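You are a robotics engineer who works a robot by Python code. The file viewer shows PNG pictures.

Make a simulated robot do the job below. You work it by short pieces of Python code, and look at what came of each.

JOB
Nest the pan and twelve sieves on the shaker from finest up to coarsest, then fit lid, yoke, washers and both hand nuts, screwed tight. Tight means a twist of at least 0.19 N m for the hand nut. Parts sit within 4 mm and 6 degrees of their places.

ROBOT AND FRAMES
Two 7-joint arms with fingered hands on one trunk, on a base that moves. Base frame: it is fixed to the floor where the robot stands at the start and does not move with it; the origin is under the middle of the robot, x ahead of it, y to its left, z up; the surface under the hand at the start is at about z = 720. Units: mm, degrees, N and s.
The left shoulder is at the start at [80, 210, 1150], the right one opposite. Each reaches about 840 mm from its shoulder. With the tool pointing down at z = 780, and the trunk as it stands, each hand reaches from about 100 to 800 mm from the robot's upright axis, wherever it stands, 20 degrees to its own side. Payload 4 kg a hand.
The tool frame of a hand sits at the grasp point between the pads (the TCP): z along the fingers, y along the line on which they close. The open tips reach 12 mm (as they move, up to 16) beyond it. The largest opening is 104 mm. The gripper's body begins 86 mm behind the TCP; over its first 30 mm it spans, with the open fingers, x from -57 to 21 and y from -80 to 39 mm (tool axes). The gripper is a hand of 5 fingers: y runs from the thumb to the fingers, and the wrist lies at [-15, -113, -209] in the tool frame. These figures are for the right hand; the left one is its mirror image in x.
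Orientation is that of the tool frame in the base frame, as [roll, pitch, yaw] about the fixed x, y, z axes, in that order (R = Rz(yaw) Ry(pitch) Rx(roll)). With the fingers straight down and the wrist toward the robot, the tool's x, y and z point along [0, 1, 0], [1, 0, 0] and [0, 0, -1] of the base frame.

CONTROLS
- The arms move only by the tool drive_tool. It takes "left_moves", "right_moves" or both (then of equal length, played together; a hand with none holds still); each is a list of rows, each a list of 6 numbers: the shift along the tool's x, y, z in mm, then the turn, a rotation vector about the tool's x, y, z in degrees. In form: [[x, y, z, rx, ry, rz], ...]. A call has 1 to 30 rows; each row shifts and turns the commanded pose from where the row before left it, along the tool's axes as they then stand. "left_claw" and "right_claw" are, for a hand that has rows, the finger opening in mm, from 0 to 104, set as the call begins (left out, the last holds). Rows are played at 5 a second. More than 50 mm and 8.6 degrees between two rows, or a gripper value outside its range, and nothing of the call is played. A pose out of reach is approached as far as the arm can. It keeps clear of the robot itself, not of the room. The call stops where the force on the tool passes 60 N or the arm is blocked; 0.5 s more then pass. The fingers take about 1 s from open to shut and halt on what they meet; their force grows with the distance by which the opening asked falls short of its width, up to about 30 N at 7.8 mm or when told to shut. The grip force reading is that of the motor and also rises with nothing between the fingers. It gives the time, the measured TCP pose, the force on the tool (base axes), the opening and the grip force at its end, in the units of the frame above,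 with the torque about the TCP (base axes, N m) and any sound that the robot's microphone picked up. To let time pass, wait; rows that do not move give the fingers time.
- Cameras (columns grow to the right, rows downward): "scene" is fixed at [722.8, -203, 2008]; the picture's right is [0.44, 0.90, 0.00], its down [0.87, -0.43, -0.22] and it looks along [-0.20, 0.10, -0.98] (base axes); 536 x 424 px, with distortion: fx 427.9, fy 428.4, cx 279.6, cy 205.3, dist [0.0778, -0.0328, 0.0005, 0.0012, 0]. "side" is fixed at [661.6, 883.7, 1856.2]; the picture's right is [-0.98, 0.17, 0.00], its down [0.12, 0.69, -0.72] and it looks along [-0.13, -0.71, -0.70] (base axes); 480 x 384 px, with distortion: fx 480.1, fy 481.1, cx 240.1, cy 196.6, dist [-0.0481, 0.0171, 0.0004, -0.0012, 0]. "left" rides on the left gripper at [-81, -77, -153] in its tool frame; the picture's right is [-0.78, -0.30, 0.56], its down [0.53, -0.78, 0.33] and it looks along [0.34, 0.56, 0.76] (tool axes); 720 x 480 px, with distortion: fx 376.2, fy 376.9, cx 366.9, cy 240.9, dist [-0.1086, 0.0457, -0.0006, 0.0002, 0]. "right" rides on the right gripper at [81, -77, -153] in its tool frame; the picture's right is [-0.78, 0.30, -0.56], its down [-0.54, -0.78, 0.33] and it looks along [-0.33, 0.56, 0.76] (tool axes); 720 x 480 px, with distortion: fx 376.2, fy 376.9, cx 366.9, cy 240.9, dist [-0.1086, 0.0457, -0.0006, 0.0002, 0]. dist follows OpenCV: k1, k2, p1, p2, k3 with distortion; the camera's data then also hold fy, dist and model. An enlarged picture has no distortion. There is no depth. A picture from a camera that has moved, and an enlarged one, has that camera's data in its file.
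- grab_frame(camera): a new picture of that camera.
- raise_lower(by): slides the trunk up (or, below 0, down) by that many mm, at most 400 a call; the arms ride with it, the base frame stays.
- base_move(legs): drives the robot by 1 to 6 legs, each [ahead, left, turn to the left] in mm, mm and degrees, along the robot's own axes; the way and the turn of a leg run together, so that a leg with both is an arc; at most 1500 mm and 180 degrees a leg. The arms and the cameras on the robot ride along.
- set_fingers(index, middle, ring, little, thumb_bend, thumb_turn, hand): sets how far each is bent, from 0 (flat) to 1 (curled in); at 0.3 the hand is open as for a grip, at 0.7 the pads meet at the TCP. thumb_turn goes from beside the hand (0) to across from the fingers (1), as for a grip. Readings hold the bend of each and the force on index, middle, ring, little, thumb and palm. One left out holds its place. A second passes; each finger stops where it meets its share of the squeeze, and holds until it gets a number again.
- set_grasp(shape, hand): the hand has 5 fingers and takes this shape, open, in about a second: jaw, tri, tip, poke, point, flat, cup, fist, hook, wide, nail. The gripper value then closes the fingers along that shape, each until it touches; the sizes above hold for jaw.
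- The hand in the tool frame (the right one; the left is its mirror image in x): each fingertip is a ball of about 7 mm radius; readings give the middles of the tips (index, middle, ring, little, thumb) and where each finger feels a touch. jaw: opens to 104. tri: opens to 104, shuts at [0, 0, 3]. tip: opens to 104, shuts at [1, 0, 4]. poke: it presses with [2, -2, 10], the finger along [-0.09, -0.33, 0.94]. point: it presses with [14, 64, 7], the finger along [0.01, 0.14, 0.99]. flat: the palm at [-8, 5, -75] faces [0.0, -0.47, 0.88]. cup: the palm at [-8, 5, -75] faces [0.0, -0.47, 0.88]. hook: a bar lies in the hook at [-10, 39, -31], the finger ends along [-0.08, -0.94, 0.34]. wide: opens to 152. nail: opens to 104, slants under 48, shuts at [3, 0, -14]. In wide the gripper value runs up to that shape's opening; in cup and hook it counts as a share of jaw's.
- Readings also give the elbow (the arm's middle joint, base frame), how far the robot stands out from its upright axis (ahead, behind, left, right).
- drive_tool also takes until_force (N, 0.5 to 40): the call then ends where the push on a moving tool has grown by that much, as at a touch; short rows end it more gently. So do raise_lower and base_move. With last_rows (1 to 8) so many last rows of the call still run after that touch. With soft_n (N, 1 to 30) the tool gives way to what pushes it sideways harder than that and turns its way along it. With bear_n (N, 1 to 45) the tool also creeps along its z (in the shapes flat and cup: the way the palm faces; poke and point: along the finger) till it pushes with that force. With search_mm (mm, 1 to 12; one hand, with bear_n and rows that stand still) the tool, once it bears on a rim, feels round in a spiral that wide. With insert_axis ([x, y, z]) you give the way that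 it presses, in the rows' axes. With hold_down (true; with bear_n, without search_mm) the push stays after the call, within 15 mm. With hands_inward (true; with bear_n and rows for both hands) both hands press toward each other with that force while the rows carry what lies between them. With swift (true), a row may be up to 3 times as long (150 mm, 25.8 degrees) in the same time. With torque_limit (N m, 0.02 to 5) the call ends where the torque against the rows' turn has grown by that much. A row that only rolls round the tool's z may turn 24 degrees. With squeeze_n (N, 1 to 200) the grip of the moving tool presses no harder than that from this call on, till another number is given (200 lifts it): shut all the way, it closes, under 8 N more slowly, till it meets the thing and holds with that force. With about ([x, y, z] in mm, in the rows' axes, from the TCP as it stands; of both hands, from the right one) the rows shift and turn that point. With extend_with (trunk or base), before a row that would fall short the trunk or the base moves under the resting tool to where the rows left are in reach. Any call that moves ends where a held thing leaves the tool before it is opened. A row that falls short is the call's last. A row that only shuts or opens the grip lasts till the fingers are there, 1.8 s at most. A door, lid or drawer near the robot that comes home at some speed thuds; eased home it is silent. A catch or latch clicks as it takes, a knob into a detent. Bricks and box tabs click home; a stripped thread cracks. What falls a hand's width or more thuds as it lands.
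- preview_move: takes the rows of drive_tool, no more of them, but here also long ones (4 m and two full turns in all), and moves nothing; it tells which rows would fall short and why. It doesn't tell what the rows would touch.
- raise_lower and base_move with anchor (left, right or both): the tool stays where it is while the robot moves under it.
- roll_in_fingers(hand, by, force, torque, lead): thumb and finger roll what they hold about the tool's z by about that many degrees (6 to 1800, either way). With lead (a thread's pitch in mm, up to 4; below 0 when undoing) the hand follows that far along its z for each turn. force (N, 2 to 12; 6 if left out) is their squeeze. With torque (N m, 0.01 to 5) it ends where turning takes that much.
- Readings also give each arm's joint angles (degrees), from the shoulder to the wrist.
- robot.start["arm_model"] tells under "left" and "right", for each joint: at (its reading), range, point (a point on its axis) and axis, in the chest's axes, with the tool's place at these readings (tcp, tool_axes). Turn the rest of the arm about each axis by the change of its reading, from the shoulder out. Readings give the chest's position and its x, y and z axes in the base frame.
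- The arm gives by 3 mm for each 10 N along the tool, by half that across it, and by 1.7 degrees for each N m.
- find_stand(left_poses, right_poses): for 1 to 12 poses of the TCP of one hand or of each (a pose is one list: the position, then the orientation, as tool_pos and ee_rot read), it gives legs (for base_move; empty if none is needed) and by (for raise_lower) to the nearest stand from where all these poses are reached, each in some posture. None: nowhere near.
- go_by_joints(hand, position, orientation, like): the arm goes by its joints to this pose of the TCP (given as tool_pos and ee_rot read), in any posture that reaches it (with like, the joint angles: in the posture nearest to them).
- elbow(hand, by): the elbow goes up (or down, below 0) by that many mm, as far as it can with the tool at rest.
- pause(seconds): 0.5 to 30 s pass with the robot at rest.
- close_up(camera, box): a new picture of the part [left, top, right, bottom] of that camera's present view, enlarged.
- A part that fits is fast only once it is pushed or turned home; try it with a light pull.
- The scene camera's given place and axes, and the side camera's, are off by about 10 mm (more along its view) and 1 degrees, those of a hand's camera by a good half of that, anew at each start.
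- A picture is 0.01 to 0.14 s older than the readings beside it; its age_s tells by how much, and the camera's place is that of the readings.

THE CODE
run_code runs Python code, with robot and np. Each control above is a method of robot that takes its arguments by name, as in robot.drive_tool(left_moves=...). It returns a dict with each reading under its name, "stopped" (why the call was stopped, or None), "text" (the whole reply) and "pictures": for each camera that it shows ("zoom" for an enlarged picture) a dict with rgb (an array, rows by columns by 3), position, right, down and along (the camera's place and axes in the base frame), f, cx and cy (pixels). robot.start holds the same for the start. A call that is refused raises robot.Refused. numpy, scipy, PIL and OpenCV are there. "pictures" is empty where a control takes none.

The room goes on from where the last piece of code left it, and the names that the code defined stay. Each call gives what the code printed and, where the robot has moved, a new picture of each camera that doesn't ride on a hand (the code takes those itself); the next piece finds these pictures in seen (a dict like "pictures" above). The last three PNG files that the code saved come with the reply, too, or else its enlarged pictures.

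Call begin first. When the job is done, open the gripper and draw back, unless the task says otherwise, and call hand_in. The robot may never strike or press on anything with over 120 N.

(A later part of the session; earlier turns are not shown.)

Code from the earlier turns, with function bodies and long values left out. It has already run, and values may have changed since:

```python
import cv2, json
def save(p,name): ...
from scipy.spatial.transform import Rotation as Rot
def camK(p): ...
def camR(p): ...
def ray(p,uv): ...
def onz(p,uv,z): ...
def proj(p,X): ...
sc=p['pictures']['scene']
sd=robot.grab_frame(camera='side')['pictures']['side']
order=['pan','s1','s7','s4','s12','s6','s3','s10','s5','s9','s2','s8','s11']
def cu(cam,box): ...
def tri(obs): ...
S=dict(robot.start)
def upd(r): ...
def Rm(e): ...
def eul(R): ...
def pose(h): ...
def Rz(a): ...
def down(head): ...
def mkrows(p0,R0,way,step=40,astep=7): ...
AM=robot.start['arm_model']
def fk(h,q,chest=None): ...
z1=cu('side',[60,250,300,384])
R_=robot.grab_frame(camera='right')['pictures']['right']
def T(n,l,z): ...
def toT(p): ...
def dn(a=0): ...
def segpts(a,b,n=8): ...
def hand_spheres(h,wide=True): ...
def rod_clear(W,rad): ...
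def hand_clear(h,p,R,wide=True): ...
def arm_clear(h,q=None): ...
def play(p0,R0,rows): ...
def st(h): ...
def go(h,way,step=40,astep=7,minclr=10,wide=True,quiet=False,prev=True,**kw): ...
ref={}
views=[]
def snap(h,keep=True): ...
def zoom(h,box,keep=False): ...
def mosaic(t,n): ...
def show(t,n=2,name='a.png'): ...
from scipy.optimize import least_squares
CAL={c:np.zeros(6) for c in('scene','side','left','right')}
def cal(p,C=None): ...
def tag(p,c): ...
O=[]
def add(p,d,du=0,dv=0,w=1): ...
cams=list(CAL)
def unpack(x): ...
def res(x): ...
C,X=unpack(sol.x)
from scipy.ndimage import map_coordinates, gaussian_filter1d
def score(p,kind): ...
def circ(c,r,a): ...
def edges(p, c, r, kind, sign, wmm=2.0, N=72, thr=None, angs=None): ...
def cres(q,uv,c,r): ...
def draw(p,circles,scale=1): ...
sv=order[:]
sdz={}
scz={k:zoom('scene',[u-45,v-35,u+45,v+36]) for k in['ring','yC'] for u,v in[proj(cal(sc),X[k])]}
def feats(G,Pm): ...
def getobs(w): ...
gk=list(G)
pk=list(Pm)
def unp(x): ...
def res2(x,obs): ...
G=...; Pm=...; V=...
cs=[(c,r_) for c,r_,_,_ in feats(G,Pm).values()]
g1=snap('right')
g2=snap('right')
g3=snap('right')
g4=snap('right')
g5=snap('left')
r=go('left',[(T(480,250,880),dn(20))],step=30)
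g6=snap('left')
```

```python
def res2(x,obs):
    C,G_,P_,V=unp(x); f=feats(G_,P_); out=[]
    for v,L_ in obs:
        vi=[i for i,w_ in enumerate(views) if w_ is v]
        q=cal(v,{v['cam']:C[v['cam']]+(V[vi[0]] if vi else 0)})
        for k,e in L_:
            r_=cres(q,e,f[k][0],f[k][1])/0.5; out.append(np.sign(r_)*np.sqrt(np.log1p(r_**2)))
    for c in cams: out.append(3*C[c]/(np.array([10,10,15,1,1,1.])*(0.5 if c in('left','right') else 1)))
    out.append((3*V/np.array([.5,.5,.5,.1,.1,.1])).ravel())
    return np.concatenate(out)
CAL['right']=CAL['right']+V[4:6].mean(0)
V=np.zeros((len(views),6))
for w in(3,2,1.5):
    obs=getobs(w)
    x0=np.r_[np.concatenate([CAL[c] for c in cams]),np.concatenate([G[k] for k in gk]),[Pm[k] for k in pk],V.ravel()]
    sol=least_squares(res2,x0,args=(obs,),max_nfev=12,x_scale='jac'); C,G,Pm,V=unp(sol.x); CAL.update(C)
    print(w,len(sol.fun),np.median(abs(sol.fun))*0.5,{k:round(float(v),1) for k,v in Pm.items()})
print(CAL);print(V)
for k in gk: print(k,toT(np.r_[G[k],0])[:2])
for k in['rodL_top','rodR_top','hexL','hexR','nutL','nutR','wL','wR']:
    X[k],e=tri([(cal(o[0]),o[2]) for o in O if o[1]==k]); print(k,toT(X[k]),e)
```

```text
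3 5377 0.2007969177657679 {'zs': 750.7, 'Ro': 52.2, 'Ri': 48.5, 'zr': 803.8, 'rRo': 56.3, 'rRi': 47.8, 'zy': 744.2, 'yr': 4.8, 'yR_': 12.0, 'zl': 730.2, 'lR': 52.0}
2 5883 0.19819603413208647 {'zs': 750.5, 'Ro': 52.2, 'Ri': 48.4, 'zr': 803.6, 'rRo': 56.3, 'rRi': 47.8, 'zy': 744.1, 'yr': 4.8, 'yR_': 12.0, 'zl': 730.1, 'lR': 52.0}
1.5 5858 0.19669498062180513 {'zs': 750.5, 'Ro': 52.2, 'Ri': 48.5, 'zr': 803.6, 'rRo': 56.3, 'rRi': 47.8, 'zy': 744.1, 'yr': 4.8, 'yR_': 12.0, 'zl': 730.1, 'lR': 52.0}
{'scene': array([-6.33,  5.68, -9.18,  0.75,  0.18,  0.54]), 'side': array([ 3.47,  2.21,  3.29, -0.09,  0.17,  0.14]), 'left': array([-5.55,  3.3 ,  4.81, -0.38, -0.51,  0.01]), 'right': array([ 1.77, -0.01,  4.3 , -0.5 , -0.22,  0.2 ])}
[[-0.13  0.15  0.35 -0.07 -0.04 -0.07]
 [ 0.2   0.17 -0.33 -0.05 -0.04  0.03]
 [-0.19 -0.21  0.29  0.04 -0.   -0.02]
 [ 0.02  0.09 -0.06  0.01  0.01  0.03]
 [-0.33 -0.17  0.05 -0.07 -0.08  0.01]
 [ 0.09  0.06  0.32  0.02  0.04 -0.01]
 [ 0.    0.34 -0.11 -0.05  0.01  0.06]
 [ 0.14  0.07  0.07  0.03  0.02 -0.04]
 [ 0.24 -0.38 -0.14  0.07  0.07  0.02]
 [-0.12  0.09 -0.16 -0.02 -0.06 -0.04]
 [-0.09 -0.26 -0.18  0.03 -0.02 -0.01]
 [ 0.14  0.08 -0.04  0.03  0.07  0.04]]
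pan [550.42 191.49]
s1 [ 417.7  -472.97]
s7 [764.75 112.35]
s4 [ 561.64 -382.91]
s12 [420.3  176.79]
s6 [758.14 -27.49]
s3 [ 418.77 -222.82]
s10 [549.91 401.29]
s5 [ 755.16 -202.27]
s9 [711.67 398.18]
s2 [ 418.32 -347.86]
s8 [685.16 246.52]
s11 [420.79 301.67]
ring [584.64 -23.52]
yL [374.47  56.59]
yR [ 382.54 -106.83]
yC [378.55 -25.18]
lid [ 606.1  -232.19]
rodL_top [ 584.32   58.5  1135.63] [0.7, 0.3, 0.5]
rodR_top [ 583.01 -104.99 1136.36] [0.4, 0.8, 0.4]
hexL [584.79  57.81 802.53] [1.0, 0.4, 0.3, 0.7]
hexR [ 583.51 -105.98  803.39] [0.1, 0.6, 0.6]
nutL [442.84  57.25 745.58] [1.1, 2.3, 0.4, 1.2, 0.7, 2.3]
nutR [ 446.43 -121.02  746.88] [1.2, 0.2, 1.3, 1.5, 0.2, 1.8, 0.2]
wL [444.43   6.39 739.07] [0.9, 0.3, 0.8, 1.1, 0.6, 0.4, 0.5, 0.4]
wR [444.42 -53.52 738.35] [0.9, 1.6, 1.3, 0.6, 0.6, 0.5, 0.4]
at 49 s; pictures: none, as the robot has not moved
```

```python
csc=cal(sc); z1c=cal(tag(z1,'side'))
for v in [(401,159),(432,323),(72,190),(68,365)]: print('table',toT(onz(csc,v,720)))
for z in(150,200,250,300,350): print(z,[toT(onz(z1c,v,z))[:2] for v in[(343,322),(330,383),(172,293),(141,383)]])
# neighbouring bench and board
Rv=cal(tag(R_,'right'))
print('bench corner',tri([(csc,(454,329)),(Rv,(815-720,11))]))
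print('board top corner R',tri([(csc,(120,395)),(Rv,(1172-720,273))]))
print('board top corner L',tri([(csc,(338,368)),(Rv,(990-720,42))]))
RNG=np.array(AM['left']['range'])
def ik(h,p,R,q0,chest=None,wq=0.02,elb=None):
    q0=np.array(q0,float)
    def f(q):
        pts_,t,Rt=fk(h,q,chest)
        return np.r_[t-p,Rot.from_matrix(R.T@Rt).as_rotvec()*300,(q-q0)*wq]
    s=least_squares(f,np.clip(q0,RNG[:,0]+3.1,RNG[:,1]-3.1),bounds=(RNG[:,0]+3,RNG[:,1]-3))
    return s.x,np.linalg.norm(s.fun[:6])
for h in('left','right'):
    a_,t,Rt=fk(h,S[h+'_joint angles']); print(h,t-pose(h)[0],toT(a_[[1,3,5]]))
```

```text
table [340.06 491.44 720.  ]
table [842.1  489.06 720.  ]
table [ 326.93 -540.95  720.  ]
table [ 836.66 -548.2   720.  ]
150 [array([487.92, 235.04]), array([488.95, 352.52]), array([823.75, 235.85]), array([823.34, 412.9 ])]
200 [array([482.6 , 259.21]), array([483.61, 373.24]), array([808.57, 260.  ]), array([808.17, 431.84])]
250 [array([477.29, 283.38]), array([478.26, 393.96]), array([793.39, 284.14]), array([793.01, 450.79])]
300 [array([471.97, 307.55]), array([472.91, 414.68]), array([778.21, 308.29]), array([777.84, 469.74])]
350 [array([466.66, 331.73]), array([467.57, 435.41]), array([763.03, 332.44]), array([762.67, 488.69])]
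bench corner (array([976.52, 166.63, 843.17]), [3.4, 3.4])
board top corner R (array([ 728.33, -553.53, 1128.99]), [2.6, 2.6])
board top corner L (array([ 877.21, -162.31, 1127.64]), [1.5, 1.5])
left [-2.41  0.35  0.42] [[ 136.07  199.5  1349.76]
 [ 234.21  456.78 1228.89]
 [ 365.83  225.88 1088.41]]
right [-2.65 -1.8   0.39] [[ 137.07 -220.46 1349.74]
 [ 331.74 -251.74 1122.71]
 [ 564.25 -441.7  1108.14]]
at 49 s; pictures: none, as the robot has not moved
```

```python
rods=[T(584.4,58.3,0)[:2],T(583.2,-105.4,0)[:2]]; ROD_TOP=1137
Z6=[0,0,0,0,0,0]
def claw(h,w,n=3,**kw):
    return upd(robot.drive_tool(**{h+'_moves':[Z6]*n,h+'_claw':w},**kw))
for w in(130,120,104,96):
    r=claw('left',w); print(w,S['left_gripper_width'],S['left_fingertips'],S['left_bend'])
r=claw('left',122)
upd(robot.set_grasp(shape='wide',hand='right'))
for w in(104,122):
    r=claw('right',w); print(w,S['right_gripper_width'],S['right_fingertips'])
z=zoom('side',[170,170,290,266]); z2=zoom('side',[180,20,280,100]); show([z,z2])
```

```text
130 129.6 [[-6.4, 71.7, -4.1], [11.1, 71.6, -4.6], [27.0, 73.0, -8.2], [42.9, 68.8, -28.3], [0.3, -72.6, -6.1]] [0.23, 0.23, 0.21, 0.13, 0.0, 1.0]
120 120.7 [[-5.2, 65.7, -1.3], [10.8, 66.4, -0.8], [27.0, 66.9, -4.8], [43.0, 63.4, -24.3], [-0.3, -66.9, -3.1]] [0.27, 0.26, 0.25, 0.21, 0.05, 0.97]
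104 104.5 [[-6.3, 59.3, 2.9], [10.9, 58.9, 4.6], [26.1, 58.9, 0.3], [42.8, 57.0, -19.1], [0.5, -58.1, 2.7]] [0.3, 0.3, 0.3, 0.3, 0.29, 0.98]
96 95.6 [[-6.2, 53.0, 5.2], [10.7, 55.0, 3.9], [26.6, 55.5, -0.4], [42.4, 51.1, -16.1], [0.5, -55.1, 2.5]] [0.33, 0.34, 0.33, 0.37, 0.33, 0.98]
104 98.0 [[5.8, 57.8, 2.6], [-11.5, 59.0, 4.2], [-28.6, 59.5, -0.1], [-42.6, 57.6, -18.3], [0.6, -59.3, 0.8]]
122 122.1 [[5.4, 67.7, -2.0], [-11.2, 68.1, -0.8], [-27.9, 68.4, -4.8], [-42.9, 64.9, -25.4], [-1.0, -67.5, -2.1]]
at 61 s; pictures: scene, side, a.png
```

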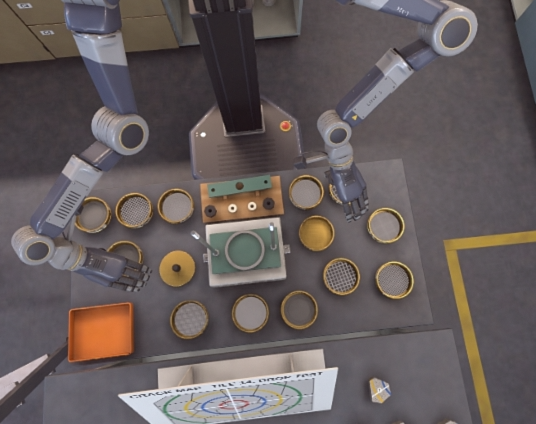

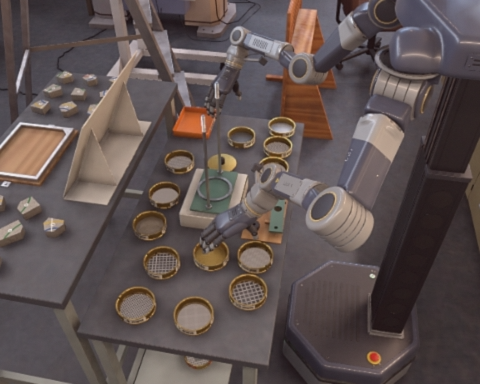

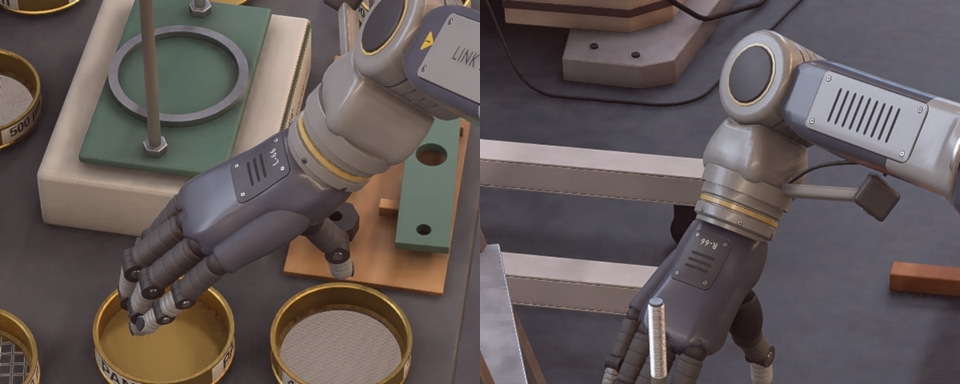

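```python
def settle(h,p,R,tol=0.9,n=2,**kw):
    for i in range(n):
        p0,R0=pose(h); e=np.linalg.norm(p-p0); ea=np.degrees(Rot.from_matrix(R0.T@R).magnitude())
        if e<tol and ea<0.4: break
        rows=mkrows(p0,R0,[(p,R)],20,5)+[Z6]
        upd(robot.drive_tool(**{h+'_moves':rows},**kw))
def cx(h): return 5.5 if h=='left' else -5.5
def gpose(h,k,a,z):
    R=dn(a); return np.r_[G[k],z]-R@np.array([cx(h),0,0]),R
h='left'
p,R=gpose(h,'pan',-40,785)
go(h,[(p+[0,0,70],R),(p,R)],step=25); settle(h,p,R); print(st(h))
v=snap(h); cs=[(np.r_[G['pan'],750.5],r_) for r_ in(52.2,48.5)]
u=proj(cal(sd),np.r_[G['pan'],760]); z=zoom('side',[u[0]-45,u[1]-40,u[0]+45,u[1]+32])
show([draw(v,cs),z])
```

```text
t=63.4 left T[544.17 186.16 785.5 ] head -40.1 zax [-0.1  0.3] F[-1.54  1.56  0.4 ] M[0.0, 0.01, -0.01] w121.1 ff[0.1, 0.1, 0.0, 0.0, 0.0, 0.0] q[41.6, 64.6, -139.3, 63.7, 6.9, 1.2, 73.1] armclr [174.42 932.69]
t=64.5 left T[546.43 189.25 786.1 ] head -40.0 zax [0.3 0.4] F[-0.04  0.09 -0.4 ] M[0.0, -0.05, 0.03] w121.1 ff[0.0, 0.0, 0.0, 0.1, 0.1, 0.1] q[42.0, 64.5, -139.0, 63.2, 6.7, 1.7, 72.8] armclr [177.1  932.58]
at 65 s; pictures: scene, side, a.png
```

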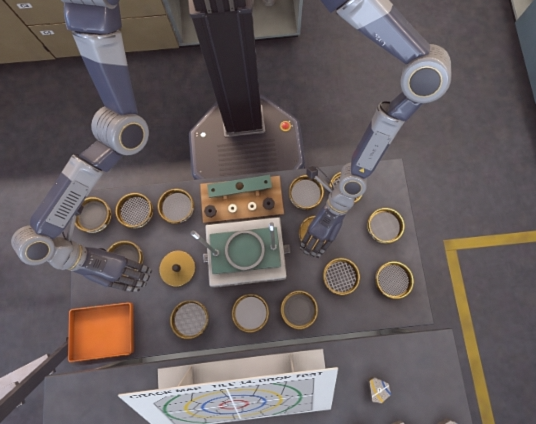

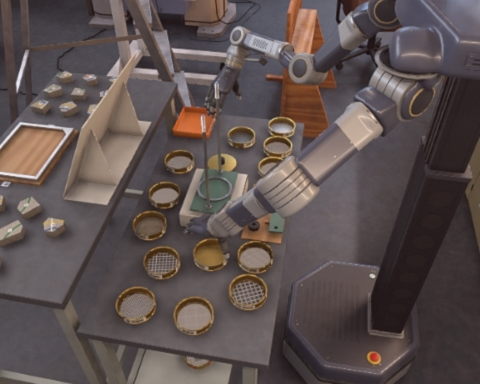

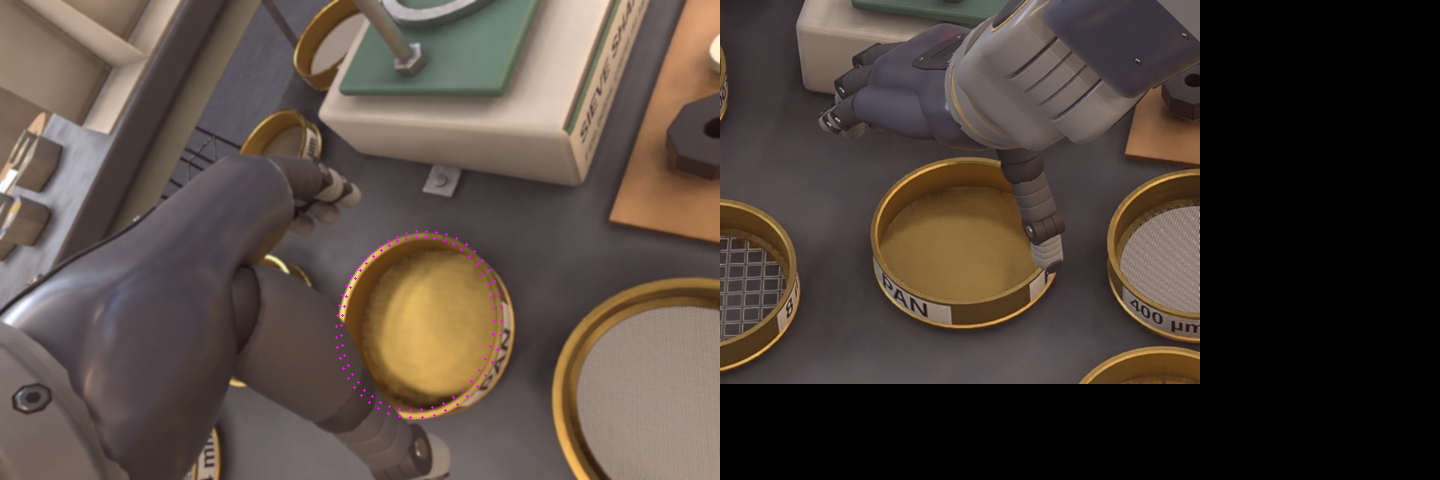

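```python
upd(robot.pause(seconds=0.6)); print(st(h))
p,R=gpose(h,'pan',-40,742)
go(h,[(p,R)],step=10,until_force=6); upd(robot.pause(seconds=0.5)); print(st(h), toT(p))
r=claw(h,80,n=6,squeeze_n=14); print(r['text'])
```

```text
t=65.1 left T[546.3  189.31 786.  ] head -40.1 zax [0.3 0.3] F[-0.35  0.08  0.  ] M[0.0, 0.0, 0.02] w121.1 ff[0.0, 0.1, 0.0, 0.0, 0.1, 0.0] q[42.0, 64.5, -139.0, 63.2, 6.7, 1.8, 72.8] armclr [177.01 932.58]
t=67.3 left T[548.11 187.31 740.6 ] head -39.9 zax [0.1 0.1] F[0.23 0.51 0.4 ] M[-0.01, 0.02, 0.05] w121.1 ff[0.1, 0.1, 0.0, 0.0, 0.1, 0.1] q[39.4, 55.9, -135.9, 50.8, 5.4, 6.5, 69.9] armclr [175.58 887.51]
t=67.8 left T[547.98 187.37 740.7 ] head -39.8 zax [-0.   0.1] F[0.5  0.08 1.2 ] M[0.0, 0.0, -0.03] w121.1 ff[0.0, 0.0, 0.0, 0.0, 0.1, 0.0] q[39.5, 55.9, -135.9, 50.8, 5.4, 6.5, 69.9] armclr [176.11 887.55] [546.88 187.28 742.  ]
time: 69.7
left_tool_pos: [578.0, -16.2, 742.5]
left_ee_rot: [-179.8, -0.2, 29.7]
left_contact_force: [-0.2, -0.1, 2.7]
left_mean force: [-0.18, 0.23, 1.27]
left_torque: [0.16, 0.08, 0.02]
left_gripper_width: 99.2
left_grip_force: 13.8
left_shape: wide
left_bend: [0.34, 0.33, 0.37, 0.39, 0.3, 0.97]
left_finger forces: [9.0, 3.1, 1.7, 0.1, 15.0, 0.0]
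left_fingertips: [[-6.2, 54.5, 2.1], [10.9, 55.5, 4.1], [28.3, 50.2, -0.4], [42.0, 48.8, -15.0], [0.5, -60.3, 2.0]]
left_touch: [[-5.6, 49.3, -6.8], [11.4, 50.1, 3.9], [25.2, 45.2, 0.4], -, [-0.2, -51.8, -6.6]]
left_joint angles: [39.2, 56.2, -136.3, 51.0, 5.6, 6.3, 70.4]
left_elbow: [436.8, 233.9, 1196.4]
right_tool_pos: [446.8, -519.1, 899.2]
right_ee_rot: [179.7, 0.0, 134.6]
right_contact_force: [0.4, 1.0, 0.6]
right_mean force: [-0.21, -0.12, -0.15]
right_torque: [0.02, 0.04, -0.01]
right_gripper_width: 122.1
right_grip_force: 0.0
right_shape: wide
right_bend: [0.25, 0.25, 0.24, 0.21, 0.0, 0.98]
right_finger forces: [0.0, 0.1, 0.0, 0.0, 0.0, 0.0]
right_fingertips: [[5.4, 67.7, -2.0], [-11.2, 68.1, -0.8], [-27.9, 68.4, -4.8], [-42.9, 64.9, -25.4], [-1.0, -67.5, -2.1]]
right_joint angles: [12.6, 43.8, 36.5, 45.7, 11.9, -92.6, -104.1]
right_elbow: [222.1, -349.1, 1124.3]
left joints allow a turn about the tool's z of: [50.0, -140.0]
trunk travel left (down, up): [-726.0, 114.0]
robot x, y, heading: [48.9, -28.0, -20.5]
stands out: [620.0, 270.0, 454.0, 493.0]
chest position: [52.2, -30.0, 1349.4]
chest axes: [[0.9375, -0.348, -0.0027], [0.348, 0.9375, 0.0], [0.0025, -0.001, 1.0]]
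at 70 s; pictures: scene, side
```

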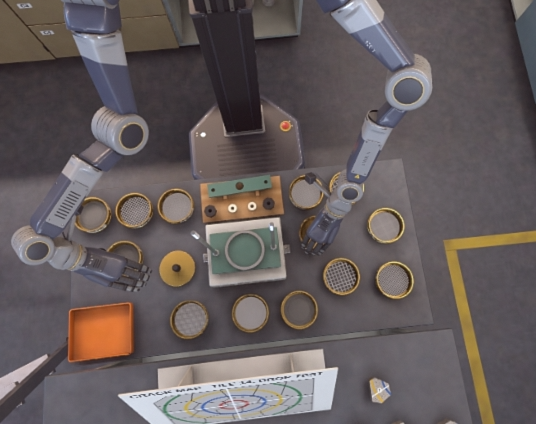

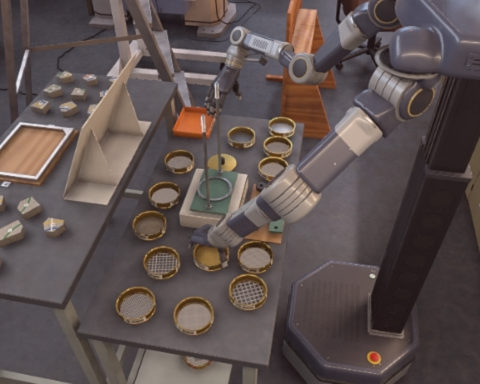

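```python
def up(h,dz,step=15,**kw):
    p,R=pose(h); return go(h,[(p+[0,0,dz],R)],step=step,minclr=None,**kw)
def wait(s=0.5): return upd(robot.pause(seconds=s))
def rays_edges(p,c,Rc,r,kind,sign,wmm,a):
    # circle in a tilted frame Rc (z = axis): express the camera in that frame
    q=cal(p); q2=dict(q); q2['position']=Rc.T@(q['position']-c)
    for k in('right','down','along'): q2[k]=Rc.T@q[k]
    q2['cam']='none'; score(p,kind); q2['_s'+kind]=p['_s'+kind]
    return edges(q2,np.zeros(3),r,kind,sign,wmm,angs=a)
CAL['none']=np.zeros(6)
def tiltR(t): return Rot.from_rotvec([np.radians(t[0]),np.radians(t[1]),0]).as_matrix()
def cres3(q,uv,c,Rc,r):
    v=ray(q,uv)@Rc; o=(q['position']-c)@Rc; P_=o+v*(-o[2]/v[:,2])[:,None]
    return np.linalg.norm(P_[:,:2],axis=1)-r
def fitrim(pics,c0,free='xyzt',ws=(5,3,2,1.5),radii=((52.2,-1,1),(48.5,1,-1)),kind='brass',t0=(0,0),zsd=None,tsd=None,lim=-0.3):
    if isinstance(pics,dict): pics=[pics]
    x=np.r_[c0,t0].astype(float); x00=x.copy(); idx=[0,1]+([2] if 'z' in free else [])+([3,4] if 't' in free else [])
    for w in ws:
        E=[]
        for p in pics:
            q=cal(p); d=x[:2]-q['position'][:2]; d/=np.linalg.norm(d); a=np.linspace(0,2*np.pi,144,endpoint=False); far=np.cos(a)*d[0]+np.sin(a)*d[1]
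            for r_,sg,side in radii:
                e=rays_edges(p,x[:3],tiltR(x[3:]),r_,kind,sg,w,a[far*side>lim] if side else a)
                if len(e): E.append((p,q,e,r_))
        def f(y):
            xx=x.copy(); xx[idx]=y
            r=np.concatenate([cres3(q,e,xx[:3],tiltR(xx[3:]),r_) for _,q,e,r_ in E])/(0.15*w)
            r=np.sign(r)*np.sqrt(np.log1p(r**2))
            pr=[]
            if zsd: pr+=[(xx[2]-x00[2])/zsd]
            if tsd: pr+=list((xx[3:]-x00[3:])/tsd)
            return np.r_[r,pr]
        s=least_squares(f,x[idx]); x[idx]=s.x
    r=np.concatenate([cres3(q,e,x[:3],tiltR(x[3:]),r_) for _,q,e,r_ in E])
    return x,int((abs(r)<0.5).sum()),E
def drawfit(p,x,E=(),radii=(52.2,48.5),scale=1):
    q=cal(p); I=cv2.resize(p['rgb'],None,fx=scale,fy=scale,interpolation=cv2.INTER_CUBIC)
    for pp,_,e,_ in E:
        if pp is p:
            for u in e: I[min(I.shape[0]-1,int(round((u[1]+.5)*scale-.5))),min(I.shape[1]-1,int(round((u[0]+.5)*scale-.5)))]=(0,255,0)
    for r_ in radii:
        for u in proj(q,circ(np.zeros(3),r_,np.linspace(0,2*np.pi,36,endpoint=False))@tiltR(x[3:]).T+x[:3]):
            u=(u+.5)*scale-.5
            if abs(u).max()<5000: cv2.circle(I,(int(round(u[0])),int(round(u[1]))),1,(255,0,255),-1)
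    return I
def held(h,c_t=None,pan=False,**kw):
    v=snap(h,False); p,R=pose(h)
    c0=p+R@(np.array([cx(h),-2,-8.5]) if c_t is None else c_t)
    rad=((52.2,-1,1),) if pan else ((52.2,-1,1),(48.5,1,-1))
    x,n,E=fitrim(v,c0,**kw)
    ct=R.T@(x[:3]-p); ax=tiltR(x[3:])[:,2]
    print('held: in tool',ct,'axis in tool',np.degrees(R.T@ax)[:2],'axis T',np.degrees(toT(ax))[:2],'inl',n,'centre T',toT(x[:3]))
    return v,x,E,ct,R.T@ax
up(h,20,step=5); up(h,80,step=25); r=wait(); print(S['left_mean force'])
v,x,E,ct,at=held(h)
u=proj(cal(sd),x[:3]); z=zoom('side',[u[0]-40,u[1]-32,u[0]+40,u[1]+32])
show([drawfit(v,x,E,scale=2)[300:900,500:1300],drawfit(z,x)])
```

```text
t=70.9 left T[547.71 187.81 762.  ] head -39.8 zax [-0.   0.1] F[ 0.04 -0.09 -3.  ] M[0.02, -0.02, 0.0] w99.3 ff[8.8, 3.7, 2.5, 0.0, 14.6, 0.0] q[40.7, 59.8, -137.5, 56.7, 6.3, 4.1, 71.2] armclr [175.53 907.75]
t=72.1 left T[545.51 188.27 842.7 ] head -39.8 zax [0.1 0.1] F[-0.74  0.26 -0.7 ] M[0.04, 0.0, -0.02] w99.3 ff[8.8, 3.8, 2.3, 0.0, 14.4, 0.1] q[43.0, 75.0, -141.1, 75.1, 10.9, -1.4, 75.2] armclr [177.79 987.84]
[-0.12, 0.27, -1.26]
Traceback (most recent call last):
  File "code22", line 56, in <module>
    v,x,E,ct,at=held(h)
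                ~~~~^^^
  File "code22", line 51, in held
    x,n,E=fitrim(v,c0,**kw)
          ~~~~~~^^^^^^^^^^^
  File "code22", line 34, in fitrim
    s=least_squares(f,x[idx]); x[idx]=s.x
  File "code22", line 28, in f
    r=np.concatenate([cres3(q,e,xx[:3],tiltR(xx[3:]),r_) for _,q,e,r_ in E])/(0.15*w)
      ~~~~~~~~~~~~~~^^^^^^^^^^^^^^^^^^^^^^^^^^^^^^^^^^^^^^^^^^^^^^^^^^^^^^^^
ValueError: need at least one array to concatenate
at 73 s; pictures: scene, side
```

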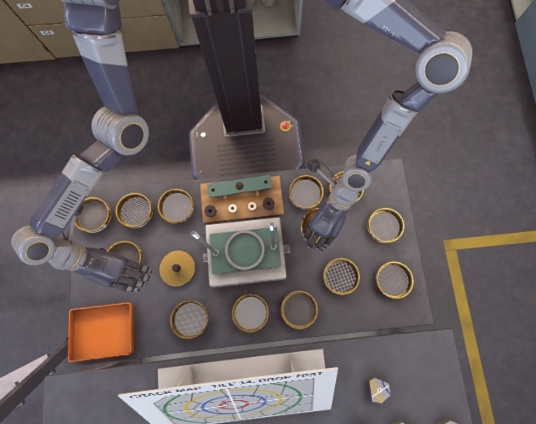

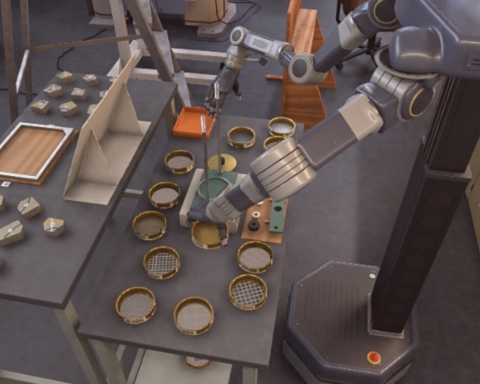

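```python
v=snap(h,False); p,R=pose(h); c0=p+R@np.array([5.5,-2,-8.5])
for ws in[(5,),(5,3)]:
    try:
        x,n,E=fitrim(v,c0,ws=ws); print(R.T@(x[:3]-p),x[3:],n,[len(e[2]) for e in E])
    except Exception as e: print(e)
show([drawfit(v,np.r_[c0,0,0],E,scale=2)[200:960,500:1440]],1)
```

```text
[ 5.01 -2.16 -9.95] [1.2  4.06] 31 [39, 7]
[ 6.34  1.48 -5.86] [1.66 3.15] 30 [38, 6]
at 73 s; pictures: a.png
```

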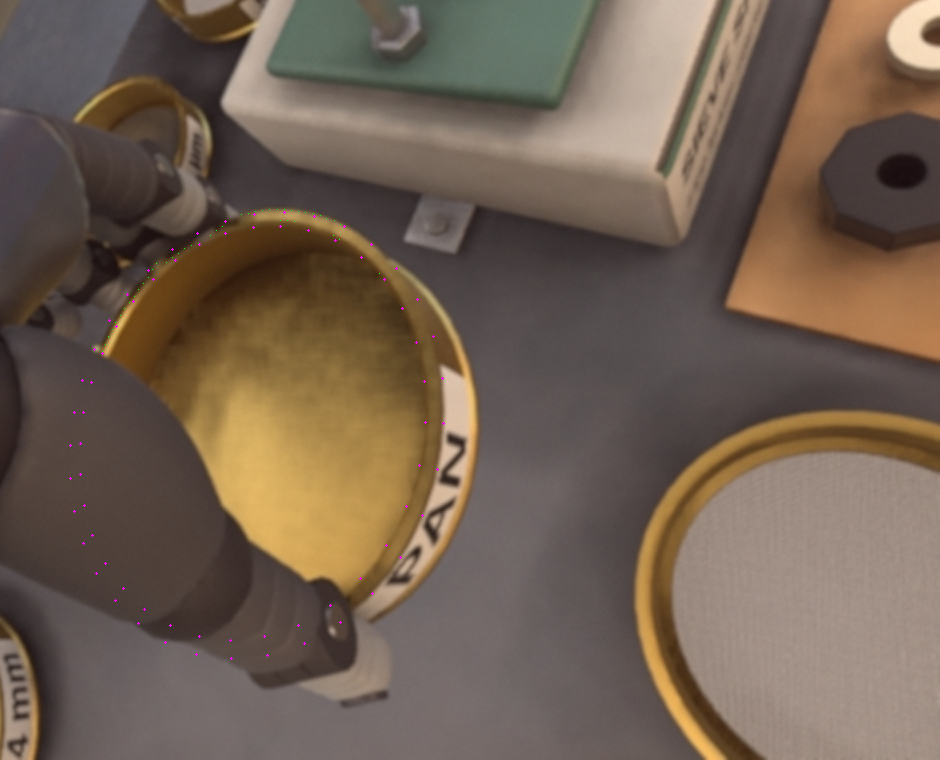

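```python
# bead geometry from sieves on the table
E=[]
for k in['s9','s11','s10','s8','s2','s4']:
    for p_ in(sdz[k],views[3],views[8],views[11],views[6]):
        q=cal(p_); d=G[k]-q['position'][:2]; d/=np.linalg.norm(d); a=np.linspace(0,2*np.pi,144,endpoint=False); far=np.cos(a)*d[0]+np.sin(a)*d[1]
        if np.linalg.norm(G[k]-q['position'][:2])<130: continue
        e=edges(p_,np.r_[G[k],726.],52,'brass',-1,3,angs=a[far<-0.3])
        if len(e)>20: E.append((q,e,k))
s=least_squares(lambda y:np.concatenate([cres(q,e,np.r_[G[k],y[0]],y[1]) for q,e,k in E]),[726,52],loss='cauchy',f_scale=0.4); print(s.x,len(E),np.median(abs(s.fun)))
RB,DZB=s.x[1],s.x[0]-750.5
SIEVE=((52.2,0,-1,1),(48.5,0,1,-1),(RB,DZB,-1,-1)); PAN=(SIEVE[0],SIEVE[2])
def fitrim(pics,c0,free='xyzt',ws=(5,3,2,1.5),radii=SIEVE,kind='brass',t0=(0,0),zsd=None,tsd=None,lim=-0.05):
    if isinstance(pics,dict): pics=[pics]
    x=np.r_[c0,t0].astype(float); x00=x.copy(); idx=[0,1]+([2] if 'z' in free else [])+([3,4] if 't' in free else [])
    def rs(xx):
        Rc=tiltR(xx[3:]); return np.concatenate([cres3(q,e,xx[:3]+Rc[:,2]*r_[1],Rc,r_[0]) for _,q,e,r_ in E])
    for w in ws:
        E=[]
        for p in pics:
            q=cal(p); d=x[:2]-q['position'][:2]; d/=np.linalg.norm(d); a=np.linspace(0,2*np.pi,144,endpoint=False); far=np.cos(a)*d[0]+np.sin(a)*d[1]
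            Rc=tiltR(x[3:])
            for r_ in radii:
                e=rays_edges(p,x[:3]+Rc[:,2]*r_[1],Rc,r_[0],kind,r_[2],w,a[far*r_[3]>(lim if r_[1]==0 else 0.3)] if r_[3] else a)
                if len(e): E.append((p,q,e,r_))
        def f(y):
            xx=x.copy(); xx[idx]=y
            r=rs(xx)/(0.2*w); r=np.sign(r)*np.sqrt(np.log1p(r**2))
            pr=[]
            if zsd: pr+=[(xx[2]-x00[2])/zsd]
            if tsd: pr+=list((xx[3:]-x00[3:])/tsd)
            return np.r_[r,pr]
        s=least_squares(f,x[idx]); x[idx]=s.x
    r=rs(x)
    return x,int((abs(r)<0.5).sum()),E
def drawfit(p,x,E=(),radii=SIEVE,scale=1):
    q=cal(p); I=cv2.resize(p['rgb'],None,fx=scale,fy=scale,interpolation=cv2.INTER_CUBIC)
    for pp,_,e,_ in E:
        if pp is p:
            for u in e: I[min(I.shape[0]-1,int(round((u[1]+.5)*scale-.5))),min(I.shape[1]-1,int(round((u[0]+.5)*scale-.5)))]=(0,255,0)
    for r_ in radii:
        for u in proj(q,circ(np.array([0,0,r_[1]]),r_[0],np.linspace(0,2*np.pi,36,endpoint=False))@tiltR(x[3:]).T+x[:3]):
            u=(u+.5)*scale-.5
            if abs(u).max()<5000: cv2.circle(I,(int(round(u[0])),int(round(u[1]))),1,(255,0,255),-1)
    return I
def zat(cam,P_,half):
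    base=cal(sd if cam=='side' else sc if cam=='scene' else snap(cam,False)); u=proj(base,P_); H,W=base['rgb'].shape[:2]; hv=half*H/W
    u[0]=np.clip(u[0],half,W-half); u[1]=np.clip(u[1],hv,H-hv)
    return zoom(cam,[u[0]-half,u[1]-hv,u[0]+half,u[1]+hv])
zs_=zat('side',c0,40); zc_=zat('scene',c0,45)
for pics in([v],[zs_],[v,zs_,zc_]):
    x,n,E=fitrim(pics,c0,radii=PAN,zsd=1,tsd=1); print(R.T@(x[:3]-p),x[3:],n)
show([drawfit(v,x,E,scale=2)[350:900,520:1100],drawfit(zs_,x,E),drawfit(zc_,x,E)],3)
```

```text
[727.98  52.03] 16 0.6470351297121084
[ 5.54 -0.75 -7.19] [0.04 2.94] 66
[ 4.78  0.63 -6.43] [1.9  1.51] 66
[ 4.94  0.38 -6.69] [2.07 1.92] 159
at 73 s; pictures: a.png
```

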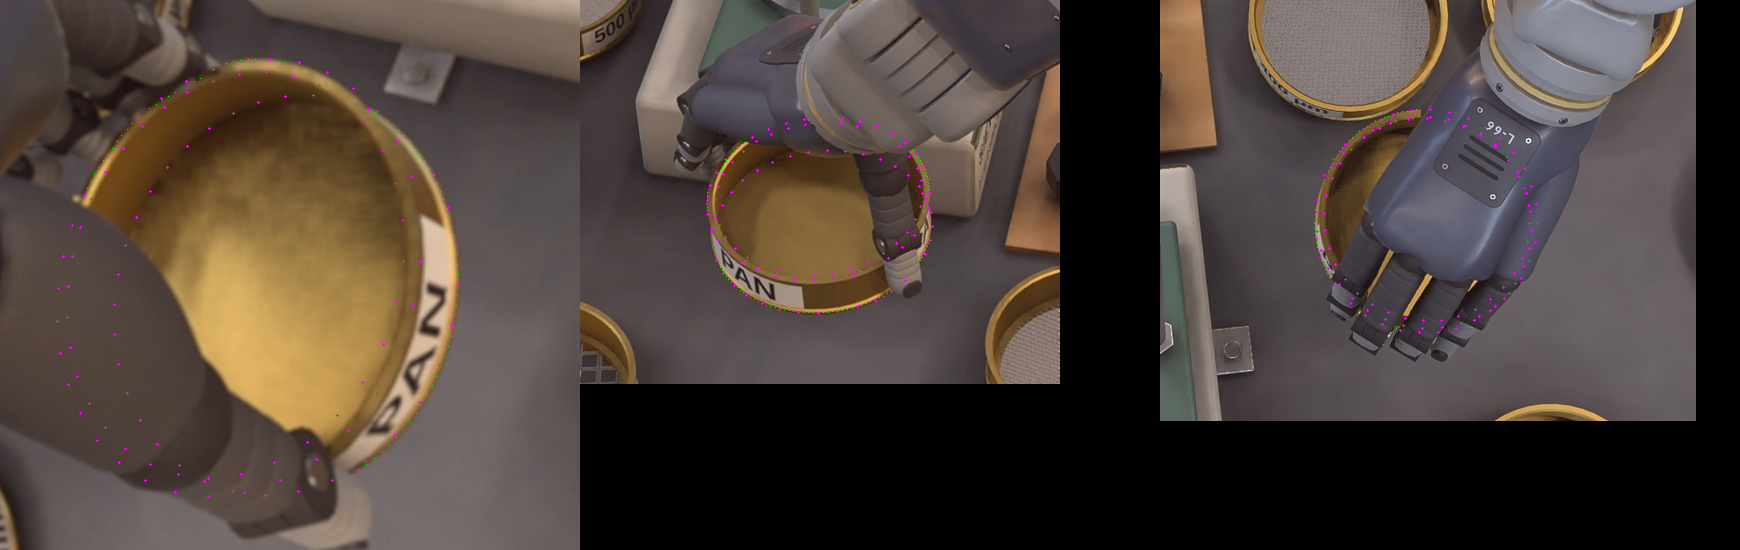

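```python
out=[]
for k in['s9','s11','s10','s8','s2','s4','s5']:
    for nm,p_ in(('side',sdz[k]),('v3',views[3]),('v8',views[8]),('v11',views[11])):
        q=cal(p_); d=G[k]-q['position'][:2]; dist=np.linalg.norm(d); d/=dist; a=np.linspace(0,2*np.pi,144,endpoint=False); far=np.cos(a)*d[0]+np.sin(a)*d[1]
        if dist<130: continue
        e=edges(p_,np.r_[G[k],728.],52,'brass',-1,2.5,angs=a[far<-0.3])
        if len(e)>30:
            s=least_squares(lambda y:cres(q,e,np.r_[G[k],y[0]],52.2),[727],loss='cauchy',f_scale=0.3); print(k,nm,s.x,np.median(abs(s.fun)).round(2),len(e))
for k in['s9','s10','s11','s8','s4']:
    x,n,E=fitrim([sdz[k]],np.r_[G[k],750.5],zsd=1,tsd=1); print(k,x-np.r_[G[k],750.5,0,0],n)
show([cv2.resize(zs_['rgb'][100:340,100:400],None,fx=3,fy=3,interpolation=cv2.INTER_CUBIC),drawfit(sdz['s10'],np.r_[G['s10'],750.5,0,0],scale=3)[260:980,300:1200]])
```

```text
s9 side [730.52] 0.03 58
s9 v3 [726.39] 0.22 48
s9 v11 [727.88] 0.14 55
s11 side [730.14] 0.06 58
s11 v11 [729.4] 0.1 34
s10 side [729.78] 0.09 58
s10 v3 [726.48] 0.08 53
s10 v11 [728.39] 0.23 48
s8 side [730.13] 0.06 54
s8 v3 [727.09] 0.13 58
s8 v11 [728.27] 0.26 57
s2 side [729.38] 0.19 54
s4 side [729.65] 0.13 58
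s4 v8 [725.37] 0.28 55
s5 side [729.92] 0.09 46
s5 v8 [726.94] 0.1 58
s9 [ 0.38 -2.26 -2.91 -0.58 -0.16] 151
s10 [ 0.07 -1.54 -2.66 -0.81 -0.02] 155
s11 [-0.34 -1.73 -2.48 -0.6   0.09] 151
s8 [ 0.   -1.84 -2.13 -0.47 -0.03] 138
s4 [-0.2  -0.86 -0.57 -0.09  0.11] 136
at 73 s; pictures: a.png
```

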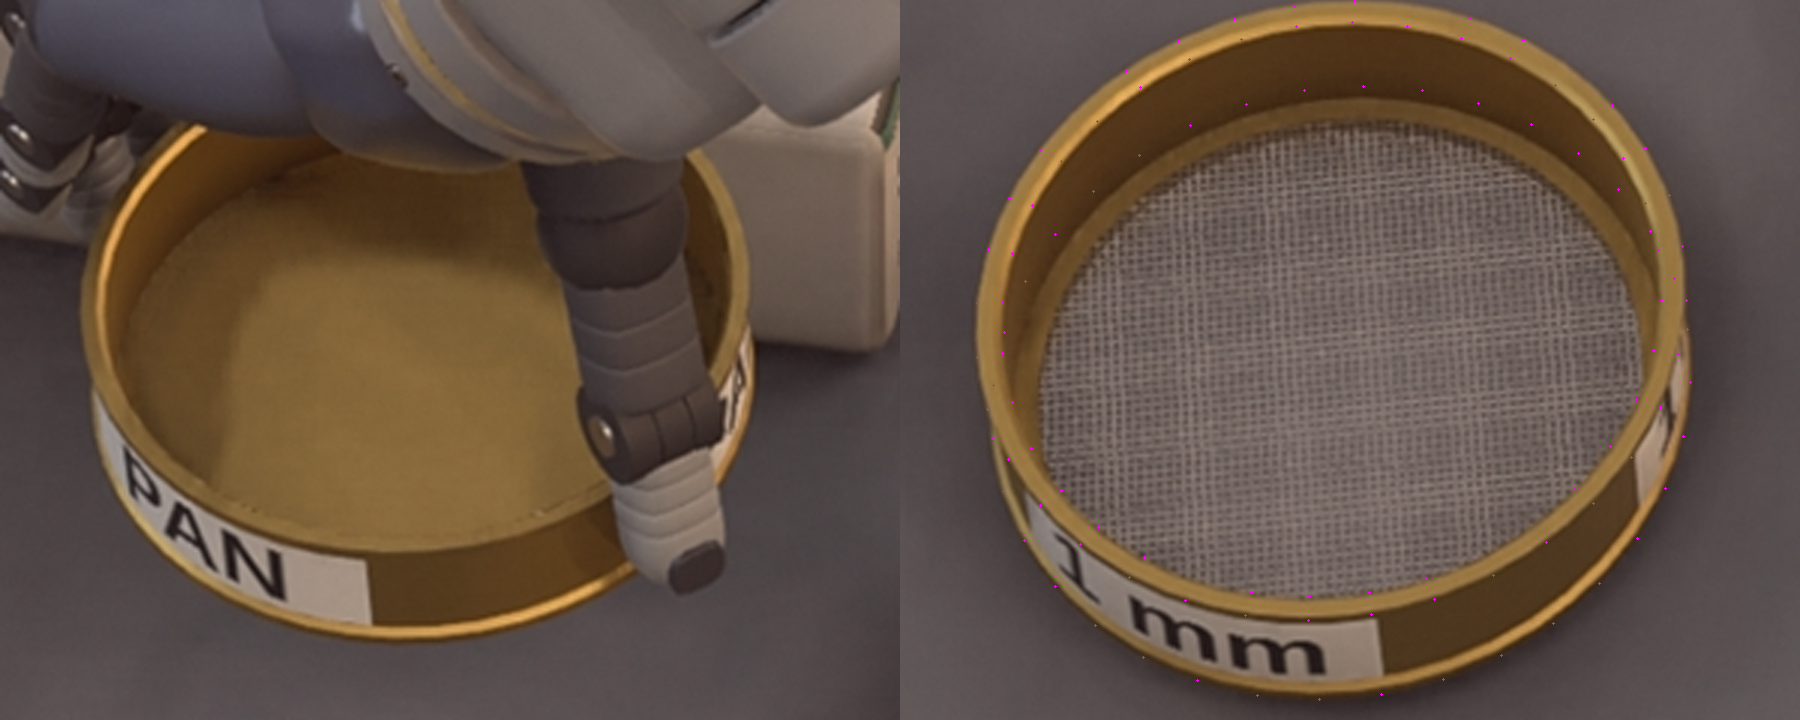

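```python
def tres(q,uv,c,Rc,r,rt):
    # rt signed: + outer silhouette, - inner silhouette, 0 sharp edge
    v=ray(q,uv)@Rc; v/=np.linalg.norm(v,axis=1)[:,None]; o=(q['position']-c)@Rc; P_=o+v*(-o[2]/v[:,2])[:,None]
    rho=np.linalg.norm(P_[:,:2],axis=1); er=P_/rho[:,None]; vr=(v*er).sum(1)
    k=abs(v[:,2])/np.hypot(vr,v[:,2])
    return (rho-r)*k-rt
def tedges(p,c,Rc,r,rt,kind,sign,wmm,a,thr=None):
    q=cal(p); Sx=score(p,kind); H,W=Sx.shape
    d=c-q['position']
    if len(a)==0 or d@q['along']/np.linalg.norm(d)<0.6: return np.zeros((0,2))
    er=np.c_[np.cos(a),np.sin(a),0*a]@Rc.T; et=np.c_[-np.sin(a),np.cos(a),0*a]@Rc.T
    Pc=c+r*er; v=Pc-q['position']; m=np.cross(et,v); m/=np.linalg.norm(m,axis=1)[:,None]; m*=np.sign((m*er).sum(1))[:,None]
    u0=proj(q,Pc+rt*m).reshape(-1,2); nrm=proj(q,Pc+(rt+1)*m).reshape(-1,2)-u0; s_=np.linalg.norm(nrm,axis=1); nrm/=s_[:,None]
    out=[]
    for i in range(len(a)):
        w=max(wmm*s_[i],1.6); t=np.arange(-w-2,w+2.01,0.25); P_=u0[i]+t[:,None]*nrm[i]
        if P_.min()<1 or P_[:,0].max()>W-2 or P_[:,1].max()>H-2: continue
        vv=map_coordinates(Sx,[P_[:,1],P_[:,0]],order=1); g=sign*gaussian_filter1d(vv,2.5,order=1)*4
        j=8+np.argmax(g[8:-8])
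        if j<=8 or j>=len(g)-9 or g[j]<(thr or {'brass':8,'green':3,'lum':5}[kind]): continue
        dj=0.5*(g[j-1]-g[j+1])/(g[j-1]-2*g[j]+g[j+1]+1e-9)
        out.append(u0[i]+(t[j]+0.25*dj)*nrm[i])
    return np.array(out).reshape(-1,2)
I3=np.eye(3)
Pm=dict(zs=750.,Rm=50.3,rt=1.7,zb=729.5,rb=1.7,zr=803.6,rRo=56.2,rRi=47.8,zy=744.1,yr=4.8,yR_=12.,zl=730.,lR=52.); pk=list(Pm)
def feats(G,Pm):
    f={}
    for k in sv:
        f[k+'o']=(np.r_[G[k],Pm['zs']],Pm['Rm'],Pm['rt'],'brass',-1,(1,-0.05)); 
        if k!='pan': f[k+'i']=(np.r_[G[k],Pm['zs']],Pm['Rm'],-Pm['rt'],'brass',1,(-1,0))
        f[k+'b']=(np.r_[G[k],Pm['zb']],Pm['Rm'],Pm['rb'],'brass',-1,(-1,0.4))
    f['ringo']=(np.r_[G['ring'],Pm['zr']],Pm['rRo'],0,'green',1,(1,0)); f['ringi']=(np.r_[G['ring'],Pm['zr']],Pm['rRi'],0,'green',-1,(-1,0))
    for k in('yL','yR'): f[k]=(np.r_[G[k],Pm['zy']],Pm['yr'],0,'green',1,(0,-1))
    f['yC']=(np.r_[G['yC'],Pm['zy']],Pm['yR_'],0,'green',1,(0,-1))
    f['lid']=(np.r_[G['lid'],Pm['zl']],Pm['lR'],0,'brass',-1,(1,-0.1))
    return f
def angs(q,c,side,N=72):
    a=np.linspace(0,2*np.pi,N,endpoint=False); d=c[:2]-q['position'][:2]; d/=np.linalg.norm(d)
    return a[(np.cos(a)*d[0]+np.sin(a)*d[1])*side[0]>side[1]]
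def getobs(w):
    f=feats(G,Pm); obs=[]; pairs=[(v,list(f)) for v in views]
    for k in sv:
        ks=[k+s for s in'oib' if k+s in f]; pairs+=[(ref[k],ks),(sdz[k],ks)]
    for D in(scz,sdz): pairs+=[(D['ring'],['ringo','ringi']),(D['yC'],['yL','yR','yC'])]
    pairs+=[(ref['lid'],['lid'])]
    for v,ks in pairs:
        L_=[];q=cal(v)
        for k in ks:
            c,r_,rt,kind,sg,side=f[k]; d=c-q['position']
            if k.endswith('b') and np.hypot(*d[:2])<0.35*abs(d[2]): continue
            a=angs(q,c,side,72 if r_>20 else 24); e=tedges(v,c,I3,r_,rt,kind,sg,w,a)
            if len(e)>=0.5*len(a): L_.append((k,e))
        if L_: obs.append((v,L_))
    return obs
def res2(x,obs):
    C,G_,P_,V=unp(x); f=feats(G_,P_); out=[]
    for v,L_ in obs:
        vi=[i for i,w_ in enumerate(views) if w_ is v]
        q=cal(v,{v['cam']:C[v['cam']]+(V[vi[0]] if vi else 0)})
        for k,e in L_:
            r_=tres(q,e,f[k][0],I3,f[k][1],f[k][2])/0.4; out.append(np.sign(r_)*np.sqrt(np.log1p(r_**2)))
    for c in cams: out.append(3*C[c]/(np.array([10,10,15,1,1,1.])*(0.5 if c in('left','right') else 1)))
    out.append((3*V/np.array([.5,.5,.5,.1,.1,.1])).ravel())
    return np.concatenate(out)
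V=np.zeros((len(views),6))
for w in(2,1.5):
    obs=getobs(w)
    x0=np.r_[np.concatenate([CAL[c] for c in cams]),np.concatenate([G[k] for k in gk]),[Pm[k] for k in pk],V.ravel()]
    sol=least_squares(res2,x0,args=(obs,),max_nfev=12,x_scale='jac'); C,G,Pm,V=unp(sol.x); CAL.update(C)
    print(w,len(sol.fun),np.median(abs(sol.fun))*0.4,{k:round(float(v),1) for k,v in Pm.items()})
print(CAL);print(abs(V).max(0))
print({k:toT(np.r_[G[k],0])[:2] for k in gk})
for k in['rodL_top','rodR_top','hexL','hexR','nutL','nutR','wL','wR']:
    X[k],e=tri([(cal(o[0]),o[2]) for o in O if o[1]==k]); print(k,toT(X[k]),e)
```

```text
2 7115 0.18943827720527606 {'zs': 749.9, 'Rm': 50.4, 'rt': 2.0, 'zb': 729.2, 'rb': 2.1, 'zr': 803.7, 'rRo': 56.3, 'rRi': 47.9, 'zy': 743.8, 'yr': 4.8, 'yR_': 12.1, 'zl': 730.4, 'lR': 52.0}
1.5 7199 0.18501105045704164 {'zs': 750.2, 'Rm': 50.4, 'rt': 1.9, 'zb': 729.1, 'rb': 2.0, 'zr': 804.0, 'rRo': 56.2, 'rRi': 47.9, 'zy': 744.0, 'yr': 4.8, 'yR_': 12.1, 'zl': 730.7, 'lR': 52.0}
{'scene': array([-6.86,  4.87, -9.34,  0.72,  0.2 ,  0.54]), 'side': array([ 4.17,  2.31,  2.28, -0.08,  0.15,  0.17]), 'left': array([-5.41,  3.31,  4.44, -0.31, -0.58,  0.03]), 'right': array([ 1.45,  0.17,  3.96, -0.46, -0.14,  0.19]), 'none': array([0., 0., 0., 0., 0., 0.])}
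[0.34 0.58 0.48 0.08 0.09 0.07]
{'pan': array([550.34, 191.38]), 's1': array([ 417.58, -472.93]), 's7': array([764.74, 112.22]), 's4': array([ 561.51, -382.99]), 's12': array([420.33, 176.78]), 's6': array([758.08, -27.6 ]), 's3': array([ 418.77, -222.88]), 's10': array([549.97, 401.18]), 's5': array([ 755.2 , -202.41]), 's9': array([711.73, 398.12]), 's2': array([ 418.21, -347.92]), 's8': array([685.11, 246.42]), 's11': array([420.87, 301.7 ]), 'ring': array([584.56, -23.6 ]), 'yL': array([374.5 ,  56.68]), 'yR': array([ 382.59, -106.9 ]), 'yC': array([378.4 , -25.11]), 'lid': array([ 606.05, -232.25])}
rodL_top [ 584.04   58.33 1135.98] [0.6, 0.4, 0.5]
rodR_top [ 582.7  -105.04 1136.84] [0.4, 0.8, 0.5]
hexL [584.86  57.69 802.97] [0.9, 0.4, 0.5, 0.7]
hexR [ 583.52 -106.06  803.85] [0.1, 0.5, 0.5]
nutL [442.94  57.2  745.99] [1.0, 2.1, 0.6, 1.3, 0.7, 2.1]
nutR [ 446.51 -121.12  747.25] [1.0, 0.2, 1.3, 1.5, 0.3, 1.7, 0.5]
wL [444.57   6.28 739.36] [0.8, 0.4, 0.8, 1.1, 0.7, 0.4, 0.3, 0.2]
wR [444.52 -53.63 738.69] [1.1, 1.4, 1.3, 0.7, 0.7, 0.6, 0.6]
at 73 s; pictures: none, as the robot has not moved
```

```python
SIEVE=((50.4,0,1.9,-1,(1,-0.05)),(50.4,0,-1.9,1,(-1,0)),(50.4,-21.0,2.0,-1,(-1,0.4))); PAN=(SIEVE[0],SIEVE[2]); TOP=SIEVE[:2]
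def fitrim(pics,c0,free='xyzt',ws=(5,3,2,1.5),radii=SIEVE,kind='brass',t0=(0,0),zsd=None,tsd=None,N=144):
    if isinstance(pics,dict): pics=[pics]
    x=np.r_[c0,t0].astype(float); x00=x.copy(); idx=[0,1]+([2] if 'z' in free else [])+([3,4] if 't' in free else [])
    def rs(xx):
        Rc=tiltR(xx[3:]); return np.concatenate([tres(q,e,xx[:3]+Rc[:,2]*r_[1],Rc,r_[0],r_[2]) for _,q,e,r_ in E])
    for w in ws:
        E=[]; Rc=tiltR(x[3:])
        for p in pics:
            q=cal(p); d=x[:3]-q['position']
            for r_ in radii:
                if r_[1]<-5 and np.hypot(*d[:2])<0.35*abs(d[2]): continue
                e=tedges(p,x[:3]+Rc[:,2]*r_[1],Rc,r_[0],r_[2],kind,r_[3],w,angs(q,x[:3],r_[4],N))
                if len(e): E.append((p,q,e,r_))
        def f(y):
            xx=x.copy(); xx[idx]=y
            r=rs(xx)/(0.2*w); r=np.sign(r)*np.sqrt(np.log1p(r**2))
            pr=[]
            if zsd: pr+=[(xx[2]-x00[2])/zsd]
            if tsd: pr+=list((xx[3:]-x00[3:])/tsd)
            return np.r_[r,pr]
        s=least_squares(f,x[idx]); x[idx]=s.x
    r=rs(x)
    return x,int((abs(r)<0.5).sum()),E
def drawfit(p,x,E=(),radii=SIEVE,scale=1):
    q=cal(p); I=cv2.resize(p['rgb'],None,fx=scale,fy=scale,interpolation=cv2.INTER_CUBIC)
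    for pp,_,e,_ in E:
        if pp is p:
            for u in e: I[min(I.shape[0]-1,int(round((u[1]+.5)*scale-.5))),min(I.shape[1]-1,int(round((u[0]+.5)*scale-.5)))]=(0,255,0)
    for r_ in radii:
        for u in proj(q,circ(np.array([0,0,r_[1]]),r_[0],np.linspace(0,2*np.pi,36,endpoint=False))@tiltR(x[3:]).T+x[:3]):
            u=(u+.5)*scale-.5
            if abs(u).max()<5000: cv2.circle(I,(int(round(u[0])),int(round(u[1]))),1,(255,0,255),-1)
    return I
for k in['s9','s10','s11','s8','s4']:
    x,n,E=fitrim([sdz[k]],np.r_[G[k],750.2],zsd=1,tsd=1); print(k,x-np.r_[G[k],750.2,0,0],n)
for pics in([v],[zs_],[v,zs_,zc_]):
    x,n,E=fitrim(pics,c0,radii=PAN,zsd=1,tsd=1); print(R.T@(x[:3]-p),x[3:],n)
show([drawfit(v,x,E,scale=2)[350:900,520:1100],drawfit(zs_,x,E),drawfit(zc_,x,E)],3)
```

```text
s9 [ 0.41 -1.91 -2.59 -0.5  -0.18] 135
s10 [ 0.07 -1.32 -2.71 -0.76 -0.04] 145
s11 [-0.45 -1.42 -2.3  -0.52  0.05] 137
s8 [ 0.11 -1.57 -1.9  -0.41 -0.07] 133
s4 [-0.12 -0.49 -0.32 -0.06  0.04] 136
[ 5.53 -0.52 -6.59] [0.9  2.68] 60
[ 4.95  0.02 -6.76] [2.38 1.39] 60
[ 5.14 -0.08 -6.78] [2.78 1.88] 148
at 73 s; pictures: a.png
```

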